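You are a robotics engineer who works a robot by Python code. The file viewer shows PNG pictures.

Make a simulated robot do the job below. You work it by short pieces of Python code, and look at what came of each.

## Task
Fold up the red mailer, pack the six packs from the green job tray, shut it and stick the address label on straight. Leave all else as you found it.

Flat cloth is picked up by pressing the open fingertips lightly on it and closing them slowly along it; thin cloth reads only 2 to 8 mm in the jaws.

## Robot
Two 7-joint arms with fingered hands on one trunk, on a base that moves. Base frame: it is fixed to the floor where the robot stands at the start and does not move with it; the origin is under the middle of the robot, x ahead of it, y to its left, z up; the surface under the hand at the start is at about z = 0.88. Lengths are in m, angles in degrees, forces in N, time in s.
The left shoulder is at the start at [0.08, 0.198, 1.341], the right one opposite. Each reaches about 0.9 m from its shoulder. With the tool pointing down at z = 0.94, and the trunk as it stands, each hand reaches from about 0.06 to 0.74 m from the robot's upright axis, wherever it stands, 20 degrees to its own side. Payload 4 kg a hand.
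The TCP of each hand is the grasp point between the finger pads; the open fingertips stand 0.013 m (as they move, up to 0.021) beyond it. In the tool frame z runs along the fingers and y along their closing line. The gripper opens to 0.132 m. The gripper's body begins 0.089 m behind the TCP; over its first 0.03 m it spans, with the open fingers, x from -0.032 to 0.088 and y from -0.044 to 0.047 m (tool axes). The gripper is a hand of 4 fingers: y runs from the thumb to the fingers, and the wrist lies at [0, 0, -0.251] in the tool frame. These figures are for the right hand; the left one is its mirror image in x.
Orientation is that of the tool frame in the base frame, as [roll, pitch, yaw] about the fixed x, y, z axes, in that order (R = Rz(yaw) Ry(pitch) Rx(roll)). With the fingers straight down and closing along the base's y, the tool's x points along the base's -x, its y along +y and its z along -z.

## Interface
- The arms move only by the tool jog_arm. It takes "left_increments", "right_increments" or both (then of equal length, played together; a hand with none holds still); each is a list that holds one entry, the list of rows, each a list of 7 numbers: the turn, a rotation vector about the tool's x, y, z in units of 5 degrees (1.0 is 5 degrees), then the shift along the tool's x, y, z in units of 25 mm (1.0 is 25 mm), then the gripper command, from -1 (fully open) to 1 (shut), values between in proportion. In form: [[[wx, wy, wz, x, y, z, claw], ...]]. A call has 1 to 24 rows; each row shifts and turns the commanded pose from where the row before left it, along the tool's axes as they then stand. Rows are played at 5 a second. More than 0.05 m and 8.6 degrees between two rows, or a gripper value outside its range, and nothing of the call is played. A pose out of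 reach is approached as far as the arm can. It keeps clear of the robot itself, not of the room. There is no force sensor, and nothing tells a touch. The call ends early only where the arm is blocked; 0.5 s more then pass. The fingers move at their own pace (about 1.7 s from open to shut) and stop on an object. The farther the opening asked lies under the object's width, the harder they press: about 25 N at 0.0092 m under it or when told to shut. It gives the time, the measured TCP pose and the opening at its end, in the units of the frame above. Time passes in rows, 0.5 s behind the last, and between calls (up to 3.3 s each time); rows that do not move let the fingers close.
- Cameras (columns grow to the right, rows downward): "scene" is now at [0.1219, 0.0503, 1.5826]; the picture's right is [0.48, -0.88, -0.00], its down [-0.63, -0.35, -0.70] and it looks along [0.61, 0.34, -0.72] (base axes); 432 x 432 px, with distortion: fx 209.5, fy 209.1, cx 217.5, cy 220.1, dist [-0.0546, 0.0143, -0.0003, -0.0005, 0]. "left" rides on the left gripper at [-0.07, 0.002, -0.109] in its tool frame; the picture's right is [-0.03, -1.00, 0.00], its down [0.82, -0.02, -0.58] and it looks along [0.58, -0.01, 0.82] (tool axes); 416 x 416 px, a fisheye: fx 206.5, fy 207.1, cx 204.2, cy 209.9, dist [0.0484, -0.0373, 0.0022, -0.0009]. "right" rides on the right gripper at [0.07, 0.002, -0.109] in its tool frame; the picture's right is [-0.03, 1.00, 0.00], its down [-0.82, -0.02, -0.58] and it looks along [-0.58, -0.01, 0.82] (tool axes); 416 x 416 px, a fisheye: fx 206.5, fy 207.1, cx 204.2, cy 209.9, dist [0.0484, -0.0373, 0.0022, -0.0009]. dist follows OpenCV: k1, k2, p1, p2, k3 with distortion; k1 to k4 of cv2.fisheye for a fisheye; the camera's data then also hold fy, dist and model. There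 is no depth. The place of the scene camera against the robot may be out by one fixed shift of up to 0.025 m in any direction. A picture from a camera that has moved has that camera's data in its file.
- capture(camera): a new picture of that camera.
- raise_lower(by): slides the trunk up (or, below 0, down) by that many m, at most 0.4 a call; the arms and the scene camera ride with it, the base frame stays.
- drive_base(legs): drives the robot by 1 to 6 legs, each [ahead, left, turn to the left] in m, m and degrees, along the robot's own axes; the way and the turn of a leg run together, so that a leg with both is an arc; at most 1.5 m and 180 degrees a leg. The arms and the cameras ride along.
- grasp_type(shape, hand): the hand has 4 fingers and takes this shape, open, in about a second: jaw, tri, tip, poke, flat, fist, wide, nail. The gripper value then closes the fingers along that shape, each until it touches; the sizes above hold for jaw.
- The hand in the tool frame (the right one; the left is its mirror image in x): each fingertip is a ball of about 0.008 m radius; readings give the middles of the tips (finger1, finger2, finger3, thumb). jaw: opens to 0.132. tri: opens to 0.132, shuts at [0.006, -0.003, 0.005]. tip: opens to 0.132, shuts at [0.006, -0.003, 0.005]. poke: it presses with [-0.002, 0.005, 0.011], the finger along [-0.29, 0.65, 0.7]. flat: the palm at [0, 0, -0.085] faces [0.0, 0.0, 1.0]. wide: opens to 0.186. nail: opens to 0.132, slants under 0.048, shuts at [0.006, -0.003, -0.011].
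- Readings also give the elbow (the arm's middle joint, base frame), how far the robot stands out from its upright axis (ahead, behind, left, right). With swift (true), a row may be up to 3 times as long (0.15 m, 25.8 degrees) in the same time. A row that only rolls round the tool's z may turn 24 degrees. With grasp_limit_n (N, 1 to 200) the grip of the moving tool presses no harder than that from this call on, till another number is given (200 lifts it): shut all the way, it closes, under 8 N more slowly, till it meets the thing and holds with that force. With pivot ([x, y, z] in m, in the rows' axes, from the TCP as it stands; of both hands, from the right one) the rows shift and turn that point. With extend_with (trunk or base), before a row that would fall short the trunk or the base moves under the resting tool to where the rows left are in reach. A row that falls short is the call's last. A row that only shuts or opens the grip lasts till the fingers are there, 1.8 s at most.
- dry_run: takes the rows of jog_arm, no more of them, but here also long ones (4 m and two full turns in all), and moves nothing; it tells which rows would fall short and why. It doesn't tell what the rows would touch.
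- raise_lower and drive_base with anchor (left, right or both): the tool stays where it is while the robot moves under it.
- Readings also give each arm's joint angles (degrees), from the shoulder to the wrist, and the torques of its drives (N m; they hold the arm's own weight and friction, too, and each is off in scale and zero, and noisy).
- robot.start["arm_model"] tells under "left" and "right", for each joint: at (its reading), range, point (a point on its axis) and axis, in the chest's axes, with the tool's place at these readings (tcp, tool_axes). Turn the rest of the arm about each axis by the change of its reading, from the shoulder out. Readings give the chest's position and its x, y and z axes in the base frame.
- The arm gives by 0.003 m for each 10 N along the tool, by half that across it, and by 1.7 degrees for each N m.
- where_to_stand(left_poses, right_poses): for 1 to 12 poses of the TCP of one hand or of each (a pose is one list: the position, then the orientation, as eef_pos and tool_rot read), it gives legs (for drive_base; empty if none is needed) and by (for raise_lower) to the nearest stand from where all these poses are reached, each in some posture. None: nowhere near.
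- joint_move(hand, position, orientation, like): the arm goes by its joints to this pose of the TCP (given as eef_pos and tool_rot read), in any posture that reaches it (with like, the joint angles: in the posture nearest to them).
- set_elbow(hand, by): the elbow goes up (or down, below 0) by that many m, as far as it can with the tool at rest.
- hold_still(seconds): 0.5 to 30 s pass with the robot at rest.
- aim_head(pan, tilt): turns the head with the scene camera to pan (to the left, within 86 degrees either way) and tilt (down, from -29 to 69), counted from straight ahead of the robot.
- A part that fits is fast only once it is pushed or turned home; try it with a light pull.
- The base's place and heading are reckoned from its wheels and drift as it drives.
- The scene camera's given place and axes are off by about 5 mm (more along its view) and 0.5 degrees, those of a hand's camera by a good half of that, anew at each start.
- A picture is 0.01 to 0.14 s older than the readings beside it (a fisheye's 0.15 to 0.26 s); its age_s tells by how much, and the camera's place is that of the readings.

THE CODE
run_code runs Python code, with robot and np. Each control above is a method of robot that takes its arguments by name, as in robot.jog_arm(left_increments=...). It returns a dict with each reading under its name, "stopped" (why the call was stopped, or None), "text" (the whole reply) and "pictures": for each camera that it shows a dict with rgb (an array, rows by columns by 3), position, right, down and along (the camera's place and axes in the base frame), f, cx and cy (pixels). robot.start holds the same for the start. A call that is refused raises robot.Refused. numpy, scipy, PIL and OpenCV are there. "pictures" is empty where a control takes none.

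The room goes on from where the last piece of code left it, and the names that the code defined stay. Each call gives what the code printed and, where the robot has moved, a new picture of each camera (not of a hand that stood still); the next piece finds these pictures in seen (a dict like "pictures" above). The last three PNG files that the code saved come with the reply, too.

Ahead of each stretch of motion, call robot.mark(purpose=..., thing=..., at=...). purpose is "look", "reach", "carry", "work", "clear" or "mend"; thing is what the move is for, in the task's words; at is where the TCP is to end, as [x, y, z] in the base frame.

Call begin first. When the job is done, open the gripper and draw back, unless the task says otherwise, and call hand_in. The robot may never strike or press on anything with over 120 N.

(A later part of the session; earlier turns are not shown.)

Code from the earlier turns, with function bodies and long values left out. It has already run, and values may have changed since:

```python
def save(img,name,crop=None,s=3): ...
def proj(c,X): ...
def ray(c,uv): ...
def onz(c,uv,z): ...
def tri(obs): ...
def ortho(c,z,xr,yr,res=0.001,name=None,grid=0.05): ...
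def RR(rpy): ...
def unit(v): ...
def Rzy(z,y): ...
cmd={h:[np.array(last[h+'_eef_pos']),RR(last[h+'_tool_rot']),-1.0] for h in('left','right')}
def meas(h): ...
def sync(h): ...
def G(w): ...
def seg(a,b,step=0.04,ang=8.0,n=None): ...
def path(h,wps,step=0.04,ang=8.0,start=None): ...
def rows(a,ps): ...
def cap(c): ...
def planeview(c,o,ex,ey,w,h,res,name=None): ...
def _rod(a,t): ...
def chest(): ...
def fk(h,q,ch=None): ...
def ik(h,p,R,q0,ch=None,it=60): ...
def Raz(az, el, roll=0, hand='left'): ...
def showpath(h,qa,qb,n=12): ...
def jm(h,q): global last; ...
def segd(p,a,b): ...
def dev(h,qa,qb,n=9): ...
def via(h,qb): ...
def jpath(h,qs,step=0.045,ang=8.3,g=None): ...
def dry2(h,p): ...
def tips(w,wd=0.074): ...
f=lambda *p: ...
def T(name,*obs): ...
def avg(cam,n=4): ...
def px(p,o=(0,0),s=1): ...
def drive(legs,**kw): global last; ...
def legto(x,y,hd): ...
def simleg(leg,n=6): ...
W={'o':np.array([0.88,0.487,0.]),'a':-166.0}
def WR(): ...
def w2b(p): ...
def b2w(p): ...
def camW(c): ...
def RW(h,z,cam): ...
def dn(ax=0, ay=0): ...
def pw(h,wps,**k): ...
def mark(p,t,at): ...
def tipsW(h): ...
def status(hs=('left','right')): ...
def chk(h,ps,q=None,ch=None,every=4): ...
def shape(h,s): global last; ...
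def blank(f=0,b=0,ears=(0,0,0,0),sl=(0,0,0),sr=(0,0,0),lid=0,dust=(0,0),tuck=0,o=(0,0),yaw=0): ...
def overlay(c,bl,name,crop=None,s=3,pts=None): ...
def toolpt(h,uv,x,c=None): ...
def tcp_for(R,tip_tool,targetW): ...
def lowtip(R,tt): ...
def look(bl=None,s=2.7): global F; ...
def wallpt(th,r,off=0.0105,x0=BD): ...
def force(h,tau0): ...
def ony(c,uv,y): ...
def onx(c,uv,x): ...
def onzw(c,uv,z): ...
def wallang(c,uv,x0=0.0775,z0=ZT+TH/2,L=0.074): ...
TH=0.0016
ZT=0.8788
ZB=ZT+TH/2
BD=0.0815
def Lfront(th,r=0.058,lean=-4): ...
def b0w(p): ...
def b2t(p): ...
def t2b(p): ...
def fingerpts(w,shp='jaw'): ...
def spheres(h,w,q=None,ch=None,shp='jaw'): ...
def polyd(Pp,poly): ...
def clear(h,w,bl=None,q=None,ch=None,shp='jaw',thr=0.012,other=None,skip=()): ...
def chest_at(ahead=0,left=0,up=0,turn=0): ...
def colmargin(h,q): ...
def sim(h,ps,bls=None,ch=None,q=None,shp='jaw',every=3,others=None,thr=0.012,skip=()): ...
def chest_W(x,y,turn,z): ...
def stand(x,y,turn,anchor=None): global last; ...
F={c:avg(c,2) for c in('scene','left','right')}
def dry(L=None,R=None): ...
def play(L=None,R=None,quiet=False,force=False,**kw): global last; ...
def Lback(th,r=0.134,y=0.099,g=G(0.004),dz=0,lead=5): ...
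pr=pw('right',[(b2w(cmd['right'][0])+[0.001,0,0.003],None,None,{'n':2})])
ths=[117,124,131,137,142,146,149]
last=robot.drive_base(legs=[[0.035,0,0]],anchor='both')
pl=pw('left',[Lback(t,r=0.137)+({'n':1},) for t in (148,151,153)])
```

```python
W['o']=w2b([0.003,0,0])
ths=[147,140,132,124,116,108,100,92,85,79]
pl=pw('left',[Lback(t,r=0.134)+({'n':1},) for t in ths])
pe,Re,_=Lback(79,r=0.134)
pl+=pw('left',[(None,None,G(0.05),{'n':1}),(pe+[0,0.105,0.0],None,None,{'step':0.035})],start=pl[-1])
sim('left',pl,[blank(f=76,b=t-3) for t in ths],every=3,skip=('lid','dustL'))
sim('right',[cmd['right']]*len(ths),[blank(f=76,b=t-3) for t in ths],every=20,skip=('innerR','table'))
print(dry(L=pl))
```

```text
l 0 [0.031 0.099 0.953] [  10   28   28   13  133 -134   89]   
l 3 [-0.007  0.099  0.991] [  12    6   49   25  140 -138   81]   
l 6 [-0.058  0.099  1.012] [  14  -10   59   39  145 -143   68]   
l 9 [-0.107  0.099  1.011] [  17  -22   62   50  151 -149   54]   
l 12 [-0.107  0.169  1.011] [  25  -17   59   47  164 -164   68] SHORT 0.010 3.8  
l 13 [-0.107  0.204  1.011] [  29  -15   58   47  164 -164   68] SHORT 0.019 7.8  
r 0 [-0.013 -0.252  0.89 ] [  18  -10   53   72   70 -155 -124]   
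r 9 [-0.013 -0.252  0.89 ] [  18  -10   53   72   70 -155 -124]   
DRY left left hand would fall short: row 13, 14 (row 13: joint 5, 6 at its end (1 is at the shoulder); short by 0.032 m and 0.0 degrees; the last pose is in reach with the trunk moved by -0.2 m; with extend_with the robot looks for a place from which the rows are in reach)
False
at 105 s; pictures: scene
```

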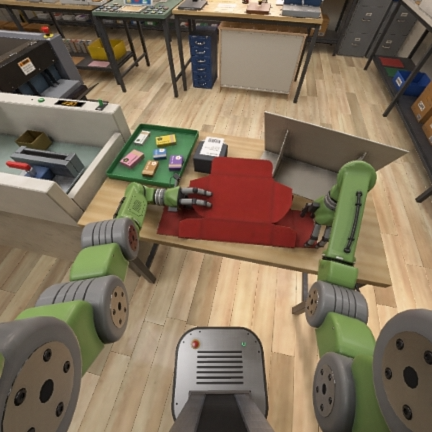

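```python
pl=pw('left',[Lback(t,r=0.134)+({'n':1},) for t in ths])
d79=np.array([-np.cos(np.radians(79)),0,np.sin(np.radians(79))])
Rw=RW('left',np.array([0,-np.cos(0.45),0])-np.sin(0.45)*d79,d79)
pl+=pw('left',[(None,None,G(0.06),{'n':1}),(pe+[-0.004,0.105,0.0],Rw,None,{'step':0.035})],start=pl[-1])
Rear=RW('left',dn(0,-52),(-1,0,0))
pl+=pw('left',[((-0.13,0.255,0.975),Rear,1)],start=pl[-1])
sim('left',pl,[blank(f=76,b=max(t-3,74)) for t in ths],every=3,skip=('lid',))
mark('work','back wall of the red mailer',pe)
if play(L=pl):
    look(blank(f=76,b=74))
```

```text
l 0 [0.031 0.099 0.953] [  10   28   28   13  133 -134   89]   dist-dustL -1
l 1 [0.021 0.099 0.966] [  11   20   36   16  135 -135   87]   dist-dustL -1
l 2 [0.008 0.099 0.979] [  11   13   43   20  137 -137   85]   dist-dustL -1
l 3 [-0.007  0.099  0.991] [  12    6   49   25  140 -138   81]   dist-dustL -1
l 4 [-0.023  0.099  1.   ] [  12    1   53   30  141 -140   77]   dist-dustL -1
l 5 [-0.04   0.099  1.007] [  13   -5   56   34  143 -141   73]   dist-dustL -1
l 6 [-0.058  0.099  1.012] [  14  -10   59   39  145 -143   68]   dist-dustL -1
l 7 [-0.077  0.099  1.014] [  15  -15   60   43  147 -145   63]   dist-dustL -1
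l 8 [-0.093  0.099  1.013] [  16  -19   61   47  149 -147   59]   dist-dustL 0
l 9 [-0.107  0.099  1.011] [  17  -22   62   50  151 -149   54]   dist-dustL 0
l 10 [-0.107  0.099  1.011] [  17  -22   62   50  151 -149   54]   body-dustL 1
l 12 [-0.109  0.152  1.011] [  24  -25   74   45  152 -164   64]   
l 14 [-0.111  0.204  1.011] [  29  -29   95   29  138 -164   53] SHORT 0.003 0.8  
l 15 [-0.113  0.209  1.008] [  29  -28   95   27  137 -164   45] SHORT 0.006 1.6  
l 16 [-0.115  0.213  1.005] [  29  -28   95   26  135 -164   36] SHORT 0.008 2.2  
l 17 [-0.116  0.218  1.001] [  29  -27   95   25  134 -164   28] SHORT 0.011 2.7  
l 18 [-0.118  0.223  0.998] [  29  -26   95   24  133 -164   19] SHORT 0.013 3.1  
l 19 [-0.12   0.227  0.995] [  29  -25   95   23  131 -164   11] SHORT 0.015 3.3  
l 20 [-0.121  0.232  0.991] [  29  -25   95   22  129 -164    3] SHORT 0.016 3.5  
l 21 [-0.123  0.236  0.988] [  30  -24   95   21  128 -164   -5] SHORT 0.017 3.5  
l 22 [-0.125  0.241  0.985] [  30  -24   95   21  126 -164  -14] SHORT 0.018 3.5  
l 23 [-0.127  0.246  0.982] [  30  -24   95   22  125 -164  -22] SHORT 0.018 3.4  
l 24 [-0.128  0.25   0.978] [  31  -25   95   23  124 -164  -29] SHORT 0.017 3.4  
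l 25 [-0.13   0.255  0.975] [  31  -25   95   24  122 -164  -37] SHORT 0.017 3.2  
DRY left left hand would fall short: row 14, 15, 16, 17, 18, 19, 20, 21, 22, 23, 24 (row 14: joint 3, 6 at its end (1 is at the shoulder); short by 0.008 m and 2.0 degrees; the last pose is in reach with the trunk moved by 0.05 m; with extend_with the robot looks for a place from which the rows are in reach)
not played
at 105 s; pictures: scene
```

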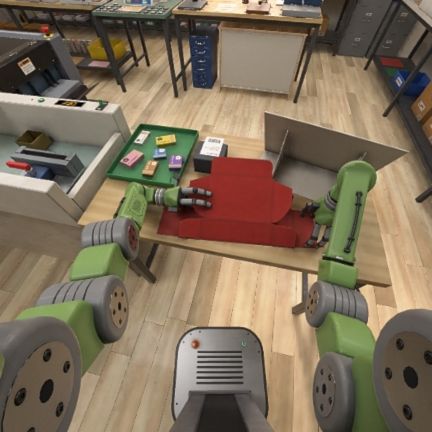

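```python
pl=pw('left',[Lback(t,r=0.134)+({'n':1},) for t in ths])
mark('work','back wall of the red mailer',pe)
if play(L=pl):
    last=robot.raise_lower(by=0.085,anchor='both'); status()
    pl=pw('left',[(None,None,G(0.06),{'n':1}),(pe+[-0.004,0.105,0.0],Rw,None,{'step':0.035})])
    Rear=RW('left',dn(14,-48),(-1,0,0))
    pl+=pw('left',[((-0.135,0.235,0.965),Rear,1)],start=pl[-1])
    sim('left',pl,blank(f=76,b=76),every=3,skip=('lid',)); print(dry(L=pl))
```

```text
left W [-0.1086  0.0965  1.0146] err mm [-1.5 -2.5  3.5] rot [0.2 0.  0.1] w 0.0125 q [  16  -21   57   56  151 -148   56] tq [ 1.2  5.6  8.4  3.5 -0.2 -0.3  0. ]
t 107.1 chestW [-0.51  -0.002  1.312] stopped None
left W [-0.1087  0.0966  1.0144] err mm [-1.6 -2.4  3.3] rot [ 0.2  0.1 -0.1] w 0.0122 q [  16  -21   57   52  150 -148   53] tq [ 1.3  4.7  8.2  3.2 -0.9 -0.6 -0.1]
right W [-0.0087 -0.2529  0.8963] err mm [ 4.3 -0.9  6.3] rot [-0.1  0.3  0.4] w 0.1006 q [  18   -9   52   70   66 -150 -128] tq [-1.   9.7 12.2  5.4  0.   0.  -0.1]
t 109.3 chestW [-0.51  -0.002  1.328] stopped None
l 0 [-0.107  0.099  1.011] [  17  -19   56   51  150 -149   53]   body-dustL 1
l 3 [-0.11   0.178  1.011] [  26  -26   84   34  144 -164   55]   
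l 6 [-0.115  0.21   1.003] [  29  -28   94   26  133 -164   34]   
l 8 [-0.12   0.215  0.994] [  29  -29   94   29  130 -164   19]   tip-dustL 9
l 9 [-0.122  0.218  0.99 ] [  29  -30   93   32  129 -164   11]   
l 12 [-0.128  0.227  0.978] [  30  -33   88   44  126 -164  -10]   
l 15 [-0.135  0.235  0.965] [  31  -34   77   60  124 -164  -30]   
True
at 109 s; pictures: scene, left
```

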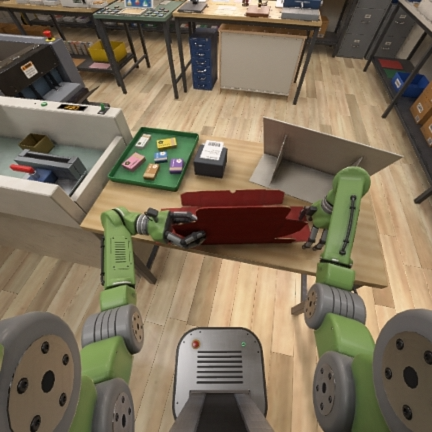

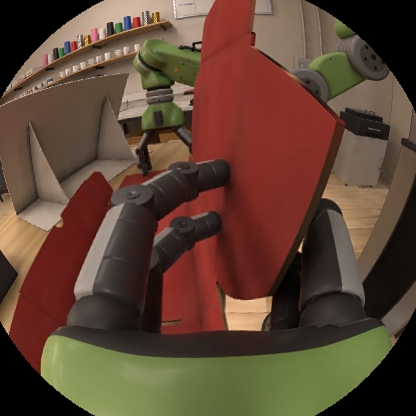

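```python
print(last['text'].split('\n')[-7:])
mark('reach','back left ear of the red mailer',(-0.135,0.235,0.965))
if play(L=pl):
    look(blank(f=76,b=76))
```

```text
['right hand out of reach, approached as far as the arm can: row 1', 'trunk travel left (down, up): [-0.738, 0.102]', 'robot x, y, heading: [1.367, 0.6611, -153.8]', 'stands out: [0.547, 0.275, 0.357, 0.411]', 'chest position: [1.3647, 0.6624, 1.3282]', 'chest axes: [[-0.8983, -0.4393, -0.0008], [0.4393, -0.8983, 0.0006], [-0.0009, 0.0002, 1.0]]', 'head pan, tilt: [0.1, 58.0]']
left W [-0.1378  0.2351  0.9678] err mm [-2.8  0.1  2.8] rot [ 0.2  0.  -0.1] w 0.0011 q [  32  -37   81   59  122 -162  -33] tq [ 0.4  4.6 11.   5.2  0.8  0.7 -0. ]
t 114.2 chestW [-5.09e-01 -1.00e-03  1.33e+00] stopped None
at 114 s; pictures: scene, left, a.png, b.png, c.png
```

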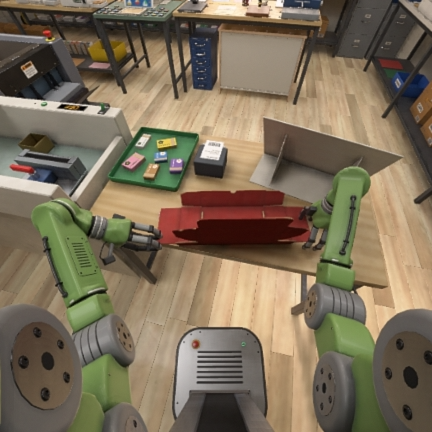

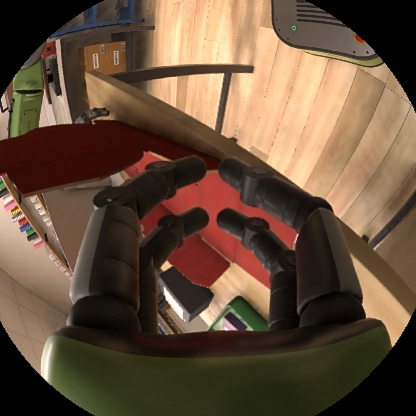

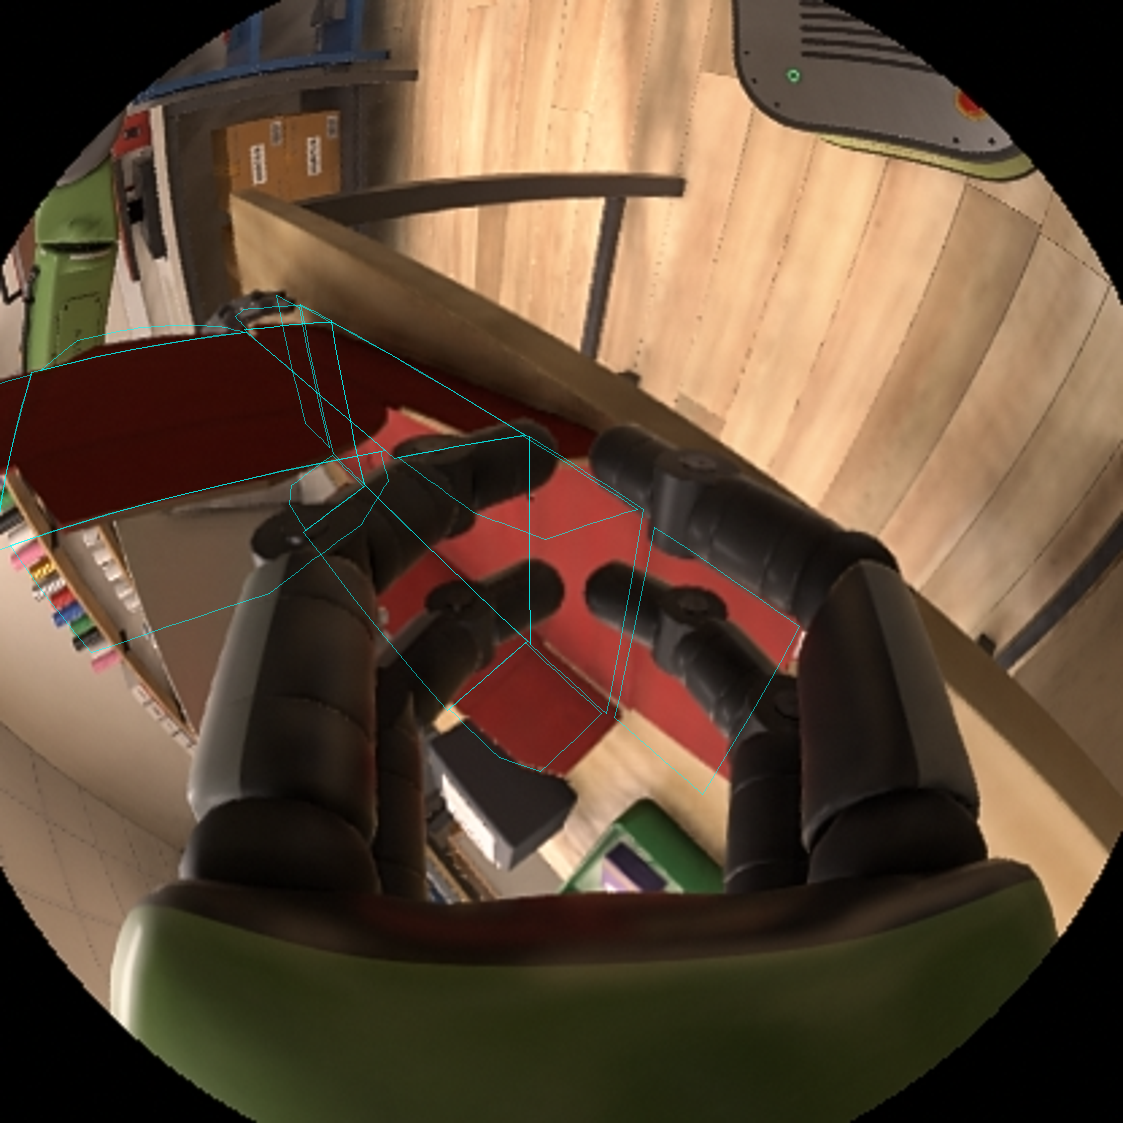

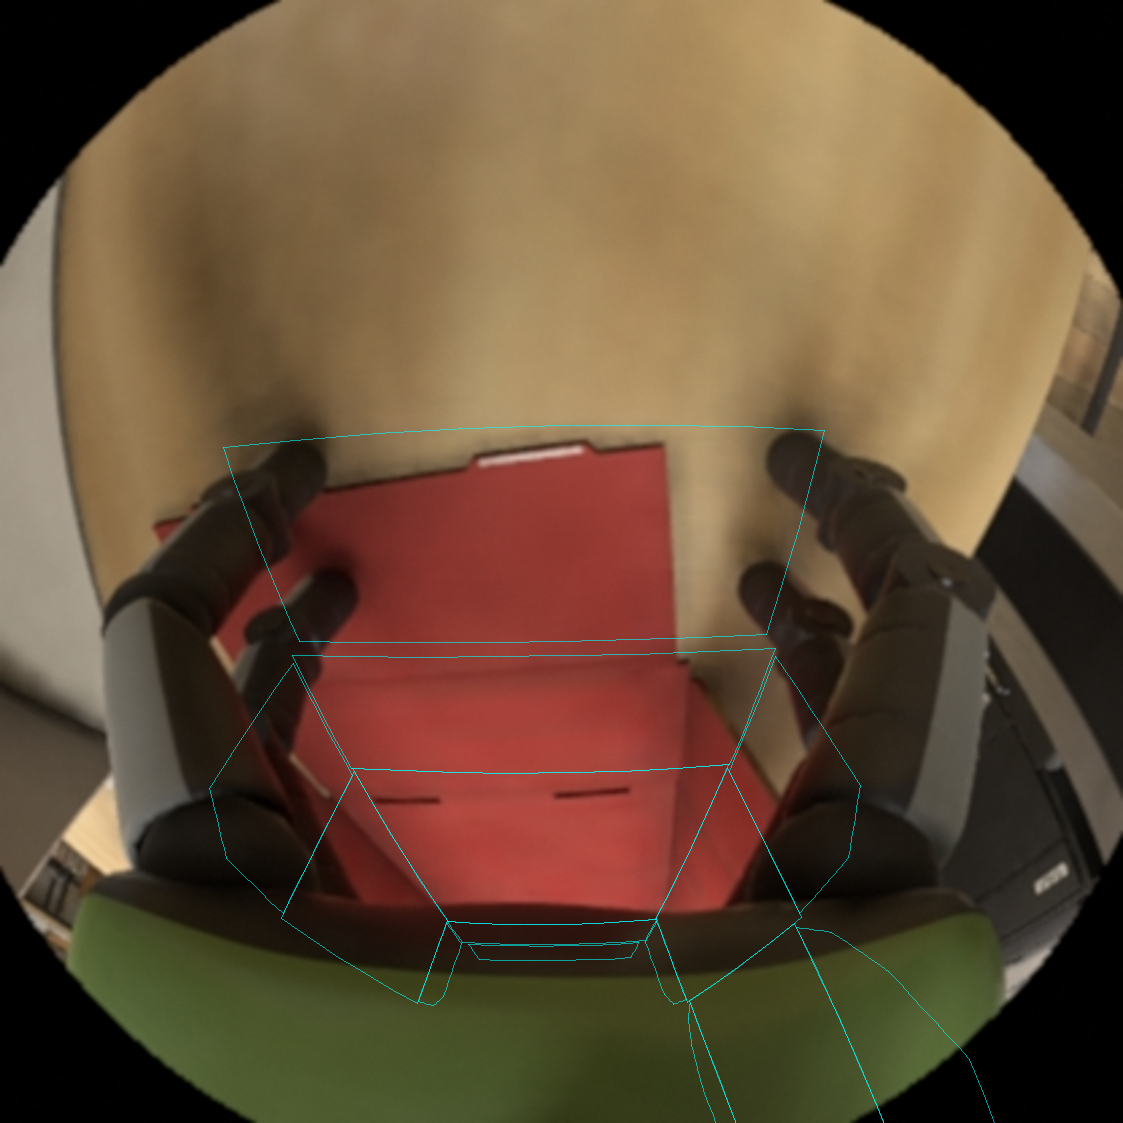

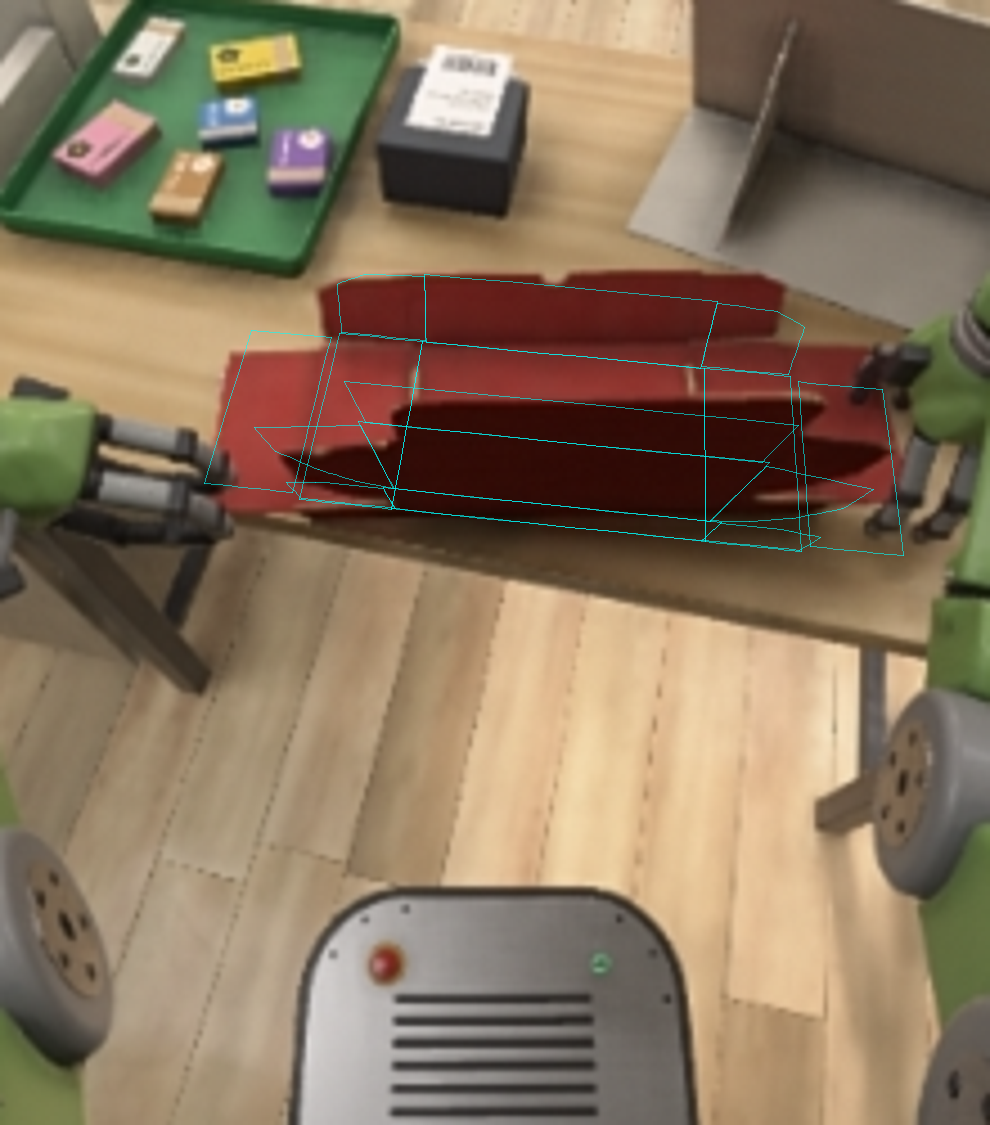

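```python
sync('right')
free={'left':[([37.5,-39.1,88.0,69.2,105.9,163.9,158.3],[0.25,4.6,11.47,4.86,0.1,-0.03]),([59.8,11.3,38.0,80.9,163.9,112.8,29.4],[0.05,11.82,12.48,5.1,0.26,-0.32]),
([22.1,-43.4,84.7,83.7,87.4,-48.0,-31.2],[0.27,3.99,11.44,5.4,0.69,0.7]),([0.4,-26.3,85.1,74.8,42.2,-122.0,-48.2],[0.34,6.79,11.58,5.24,0.07,0.37]),
([-15,18,52,35,48,-132,-116],[0.5,13.9,12.9,5.7,0.1,-0.2]),([-14,21,46,29,48,-128,-118],[0.1,14.6,12.5,5.5,0.1,-0.1]),([-14,31,44,20,52,-133,-114],[0.6,15.9,12,4.9,-0.1,0]),([-15,17,57,24,54,-137,-110],[1.1,14,12.2,5.1,0,-0.2]),
([-16,9,59,32,48,-129,-113],[0.4,12.5,12.5,5.6,0,0.1]),([-17,3,65,33,51,-134,-108],[0.8,11.9,12.9,5.8,0,0]),([-4,-27,95,43,67,-137,-86],[0.3,7.6,12.3,6,0.4,0.1]),([-4,-27,95,43,68,-137,-86],[0.8,8.1,12.5,5.4,0.3,0.2]),
([35,-19,75,1,132,-163,-62],[1.2,6.1,10.7,3.3,0.8,0.4]),([24,-24,68,9,133,-151,-70],[0.5,4,9.3,3.2,0.9,0.4]),([32,-37,81,59,122,-162,-33],[0.4,4.6,11,5.2,0.8,0.7])],
'right':[([-21.9,60.6,-3.1,59.5,109.7,159.6,41.6],[-0.35,19.26,13.5,5.67,-0.07,-0.1]),([-21.8,56.9,5.8,53.9,110.9,158.3,42.7],[0.41,20.08,13.1,6.21,-0.15,-0.04]),([7.8,-37.7,88.3,65.1,76.5,-37.6,-39.4],[-0.35,6.58,13.38,7.21,0.51,0.53]),
([7.8,-37.7,88.3,65.1,76.5,-37.6,-39.4],[-0.36,6.01,12.84,6.11,0.47,0.51]),([-0.2,-33.9,96.3,66.4,38,-115,-51.7],[-0.97,6.83,12.75,5.74,-0.01,0.44]),([-4,-28,82,47,72,-122,-41],[0.2,7,12.8,7,0.6,0.3])]}
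def greg(h,q):
    t,R,pts,axs=fk(h,q); ms=[(t-0.13*R[:,2],6),(pts[5],4),(pts[4],3),(pts[3],2),(pts[2],1)]; A=np.zeros((6,5))
    for k,(c,top) in enumerate(ms):
        for j in range(min(top,5)+1): A[j,k]=np.cross(axs[j],c-pts[j])[2]*9.81
    return A
A_=np.concatenate([greg('left',q) for q,t in free['left']]); b_=np.concatenate([t for q,t in free['left']])
from scipy.optimize import nnls
MS=nnls(A_,b_)[0]; print(MS)
CAL={}
for h in free:
    Pm=np.array([greg(h,q)@MS for q,t in free[h]]); Tm=np.array([t for q,t in free[h]]); sc=np.ones(6); sc[1]=(Pm[:,1]@Tm[:,1])/(Pm[:,1]@Pm[:,1]); off=(Tm-Pm*sc).mean(0); CAL[h]=(sc,off); print(h,np.round(sc,2),np.round(off,2),np.round((Tm-Pm*sc-off).std(0),2))
def force(h):
    q=np.array(last[h+'_joint angles']); t,R,pts,axs=fk(h,q); J=np.cross(axs,t-pts)[:6]; sc,off=CAL[h]
    d=np.array(last[h+'_joint torques'])[:6]-(greg(h,q)@MS*sc+off); wgt=1/np.array([0.45,0.5,0.4,0.35,0.15,0.15])
    return np.round(WR().inv().apply(np.linalg.lstsq(J*wgt[:,None],d*wgt,rcond=None)[0]),1)
def status(hs=('left','right')):
    for h in hs:
        p,R=meas(h); print(h,'W',np.round(b2w(p),4),'err',np.round(WR().inv().apply(p-cmd[h][0])*1000,1),'rot',np.round(WR().inv().apply(np.degrees((R*cmd[h][1].inv()).as_rotvec())),1),'w',last[h+'_gripper_width'],'q',np.round(last[h+'_joint angles']).astype(int),'pushes',force(h))
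    print('t',last['time'],'chestW',np.round(b2w(last['chest position']),3),'stopped',last['stopped'])
status()
ortho(camW(F['right']),ZT+TH,(-0.15,0.2),(-0.35,0.05),0.0004,'a.png');
ortho(camW(F['scene']),ZT+TH,(-0.2,0.3),(-0.36,0.36),0.0006,'b.png');
```

```text
[0.91955851 0.63173833 0.82475955 1.55025818 1.76003276]
left [1.   0.94 1.   1.   1.   1.  ] [ 0.5  -0.03  0.59 -0.    0.05 -0.02] [0.32 0.35 0.35 0.27 0.08 0.08]
right [1.   1.01 1.   1.   1.   1.  ] [-0.23 -0.01  1.31  0.7  -0.03 -0.07] [0.45 0.35 0.41 0.51 0.07 0.04]
left W [-0.1378  0.2351  0.9678] err [-2.8  0.1  2.8] rot [ 0.2  0.  -0.1] w 0.0011 q [  32  -37   81   59  122 -162  -33] pushes [ 0.5 -0.4 -0.5]
right W [-0.0085 -0.2526  0.8963] err [0. 0. 0.] rot [0. 0. 0.] w 0.1006 q [  18  -10   52   70   66 -150 -128] pushes [ 1.7 -0.4 -1.7]
t 114.2 chestW [-5.09e-01 -1.00e-03  1.33e+00] stopped None
at 114 s; pictures: a.png, b.png
```

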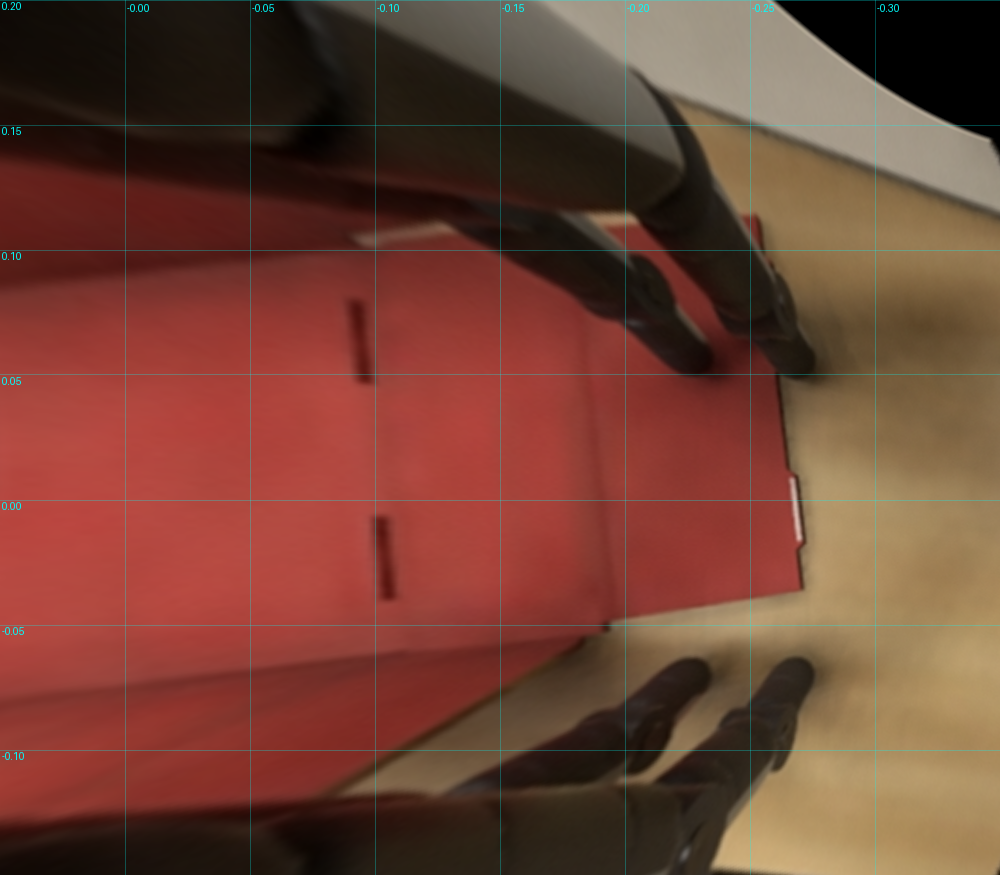

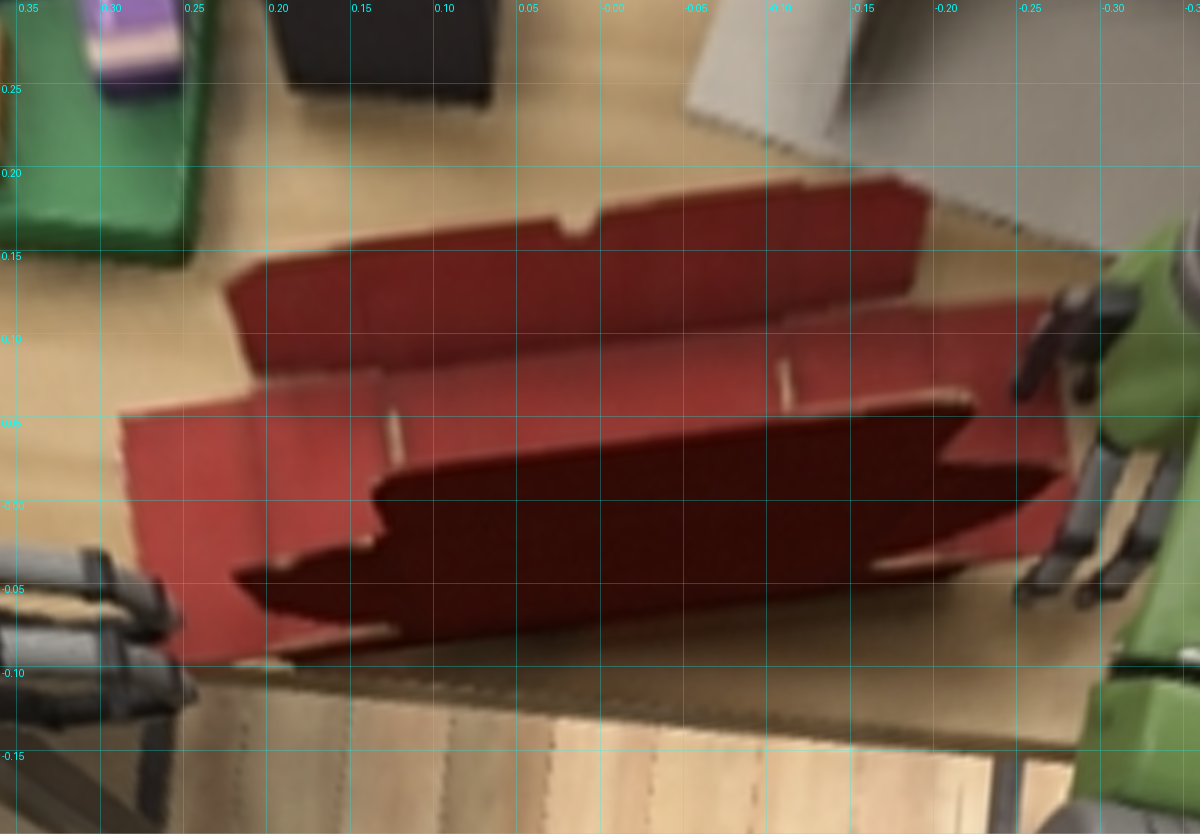

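```python
print(W)
W['o']=w2b([0.006,0.019,0]); W['a']+=7
print(W)
import inspect
bl=blank(76,75)
look(bl)
status(['left','right'])
```

```text
{'o': array([0.88511427, 0.48959948, 0.        ]), 'a': -160.39999999999998}
{'o': array([0.8858355 , 0.46968767, 0.        ]), 'a': -153.39999999999998}
left W [-0.1164  0.2321  0.9678] err [-2.8  0.5  2.8] rot [ 0.2  0.  -0.1] w 0.0011 q [  32  -37   81   59  122 -162  -33] pushes [ 0.4 -0.5 -0.5]
right W [-0.0475 -0.2678  0.8963] err [0. 0. 0.] rot [0. 0. 0.] w 0.1006 q [  18  -10   52   70   66 -150 -128] pushes [ 1.6 -0.6 -1.7]
t 114.2 chestW [-0.514  0.043  1.33 ] stopped None
at 114 s; pictures: a.png, b.png, c.png
```

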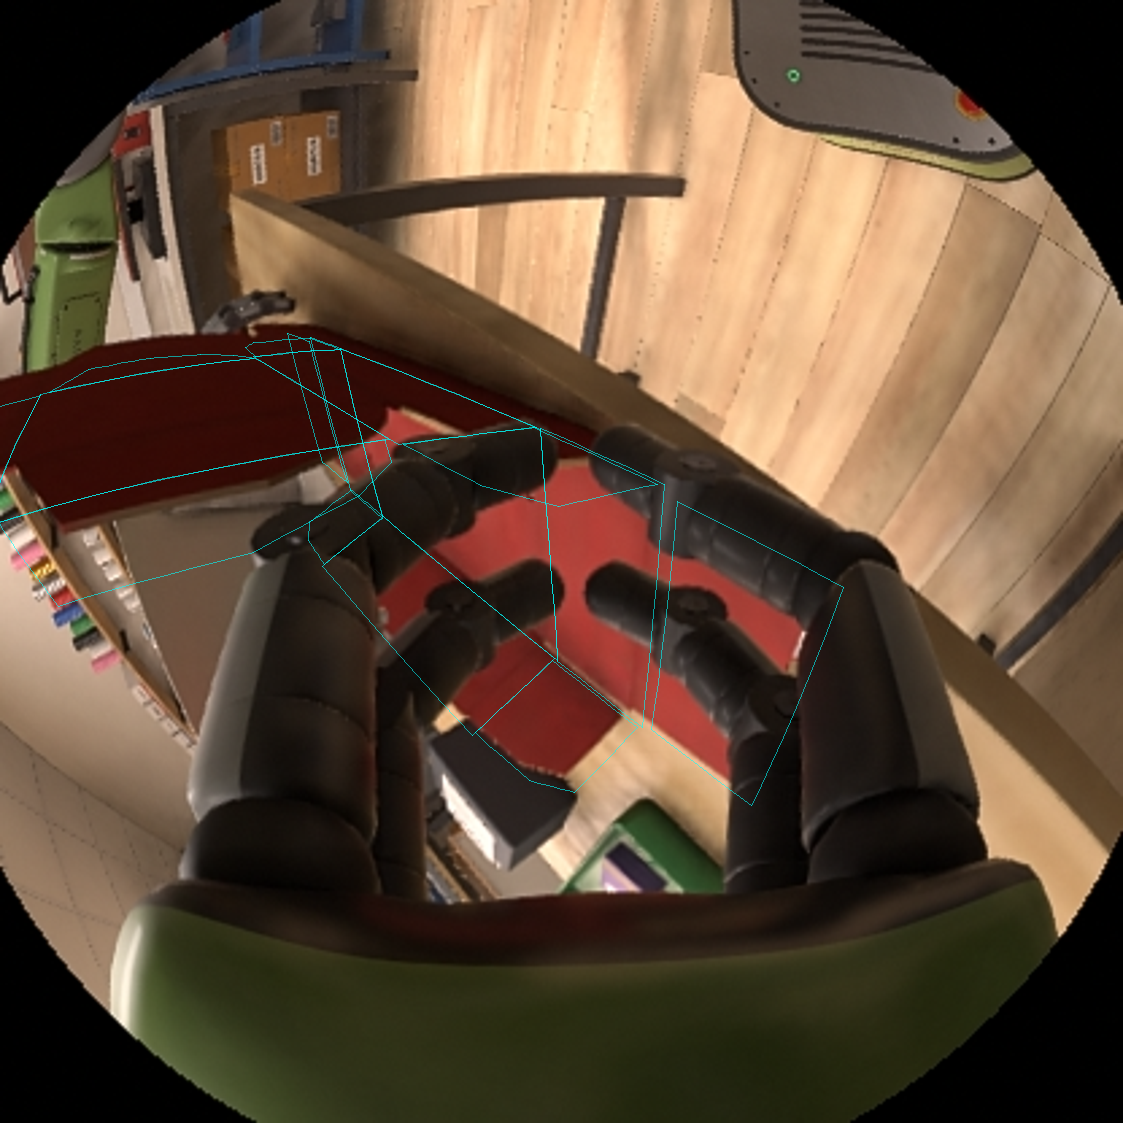

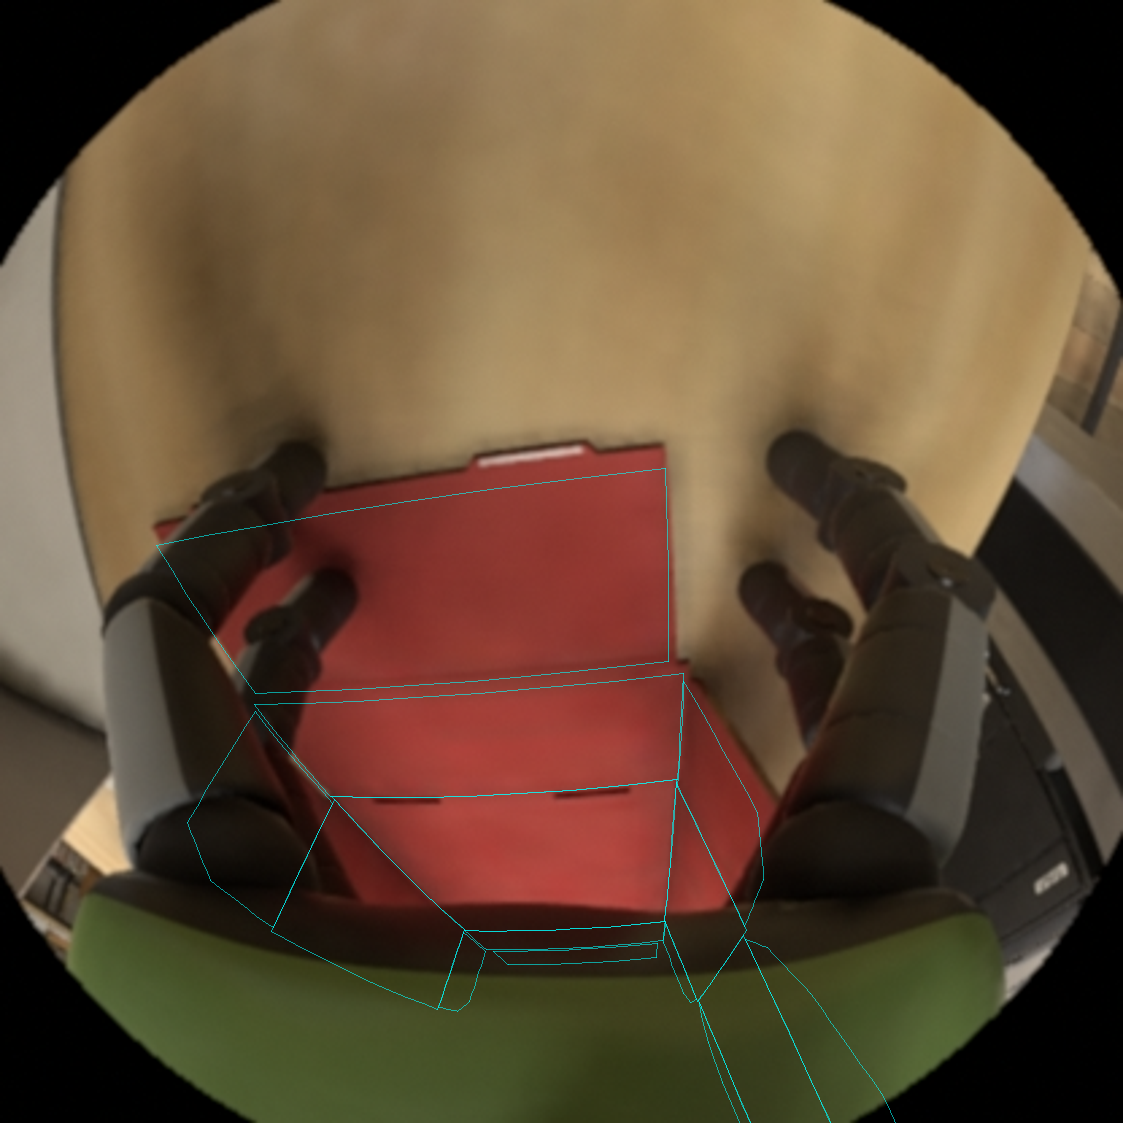

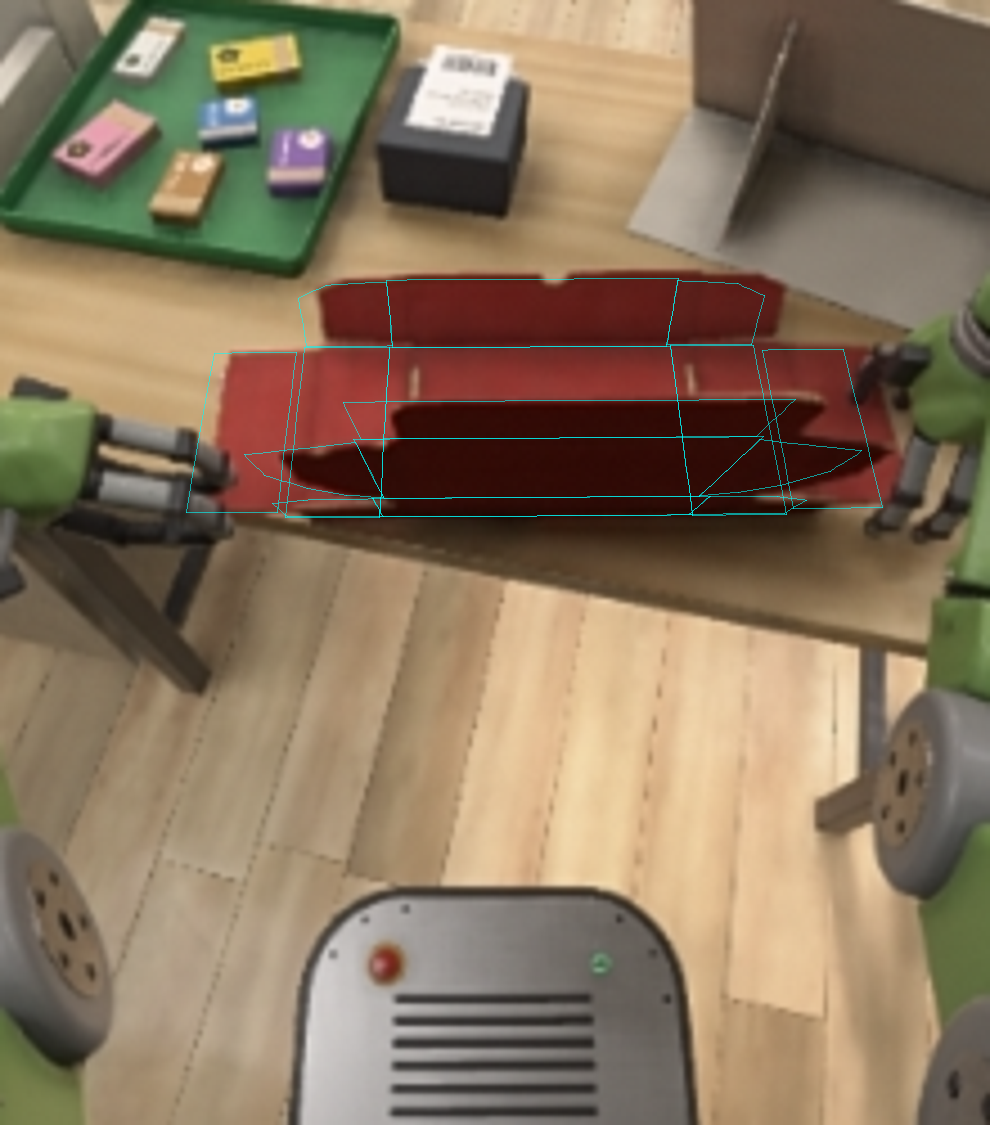

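```python
print(F.keys())
ortho(camW(F['right']),ZT+TH,(-0.15,0.15),(-0.33,-0.03),0.0003,'a.png',0.025)
ortho(camW(F['left']),ZT+TH,(-0.15,0.15),(0.03,0.33),0.0003,'b.png',0.025)
ortho(camW(F['scene']),ZT+TH,(-0.25,0.45),(-0.5,0.5),0.001,'c.png',0.05)
```

```text
dict_keys(['scene', 'left', 'right'])
at 114 s; pictures: a.png, b.png, c.png
```

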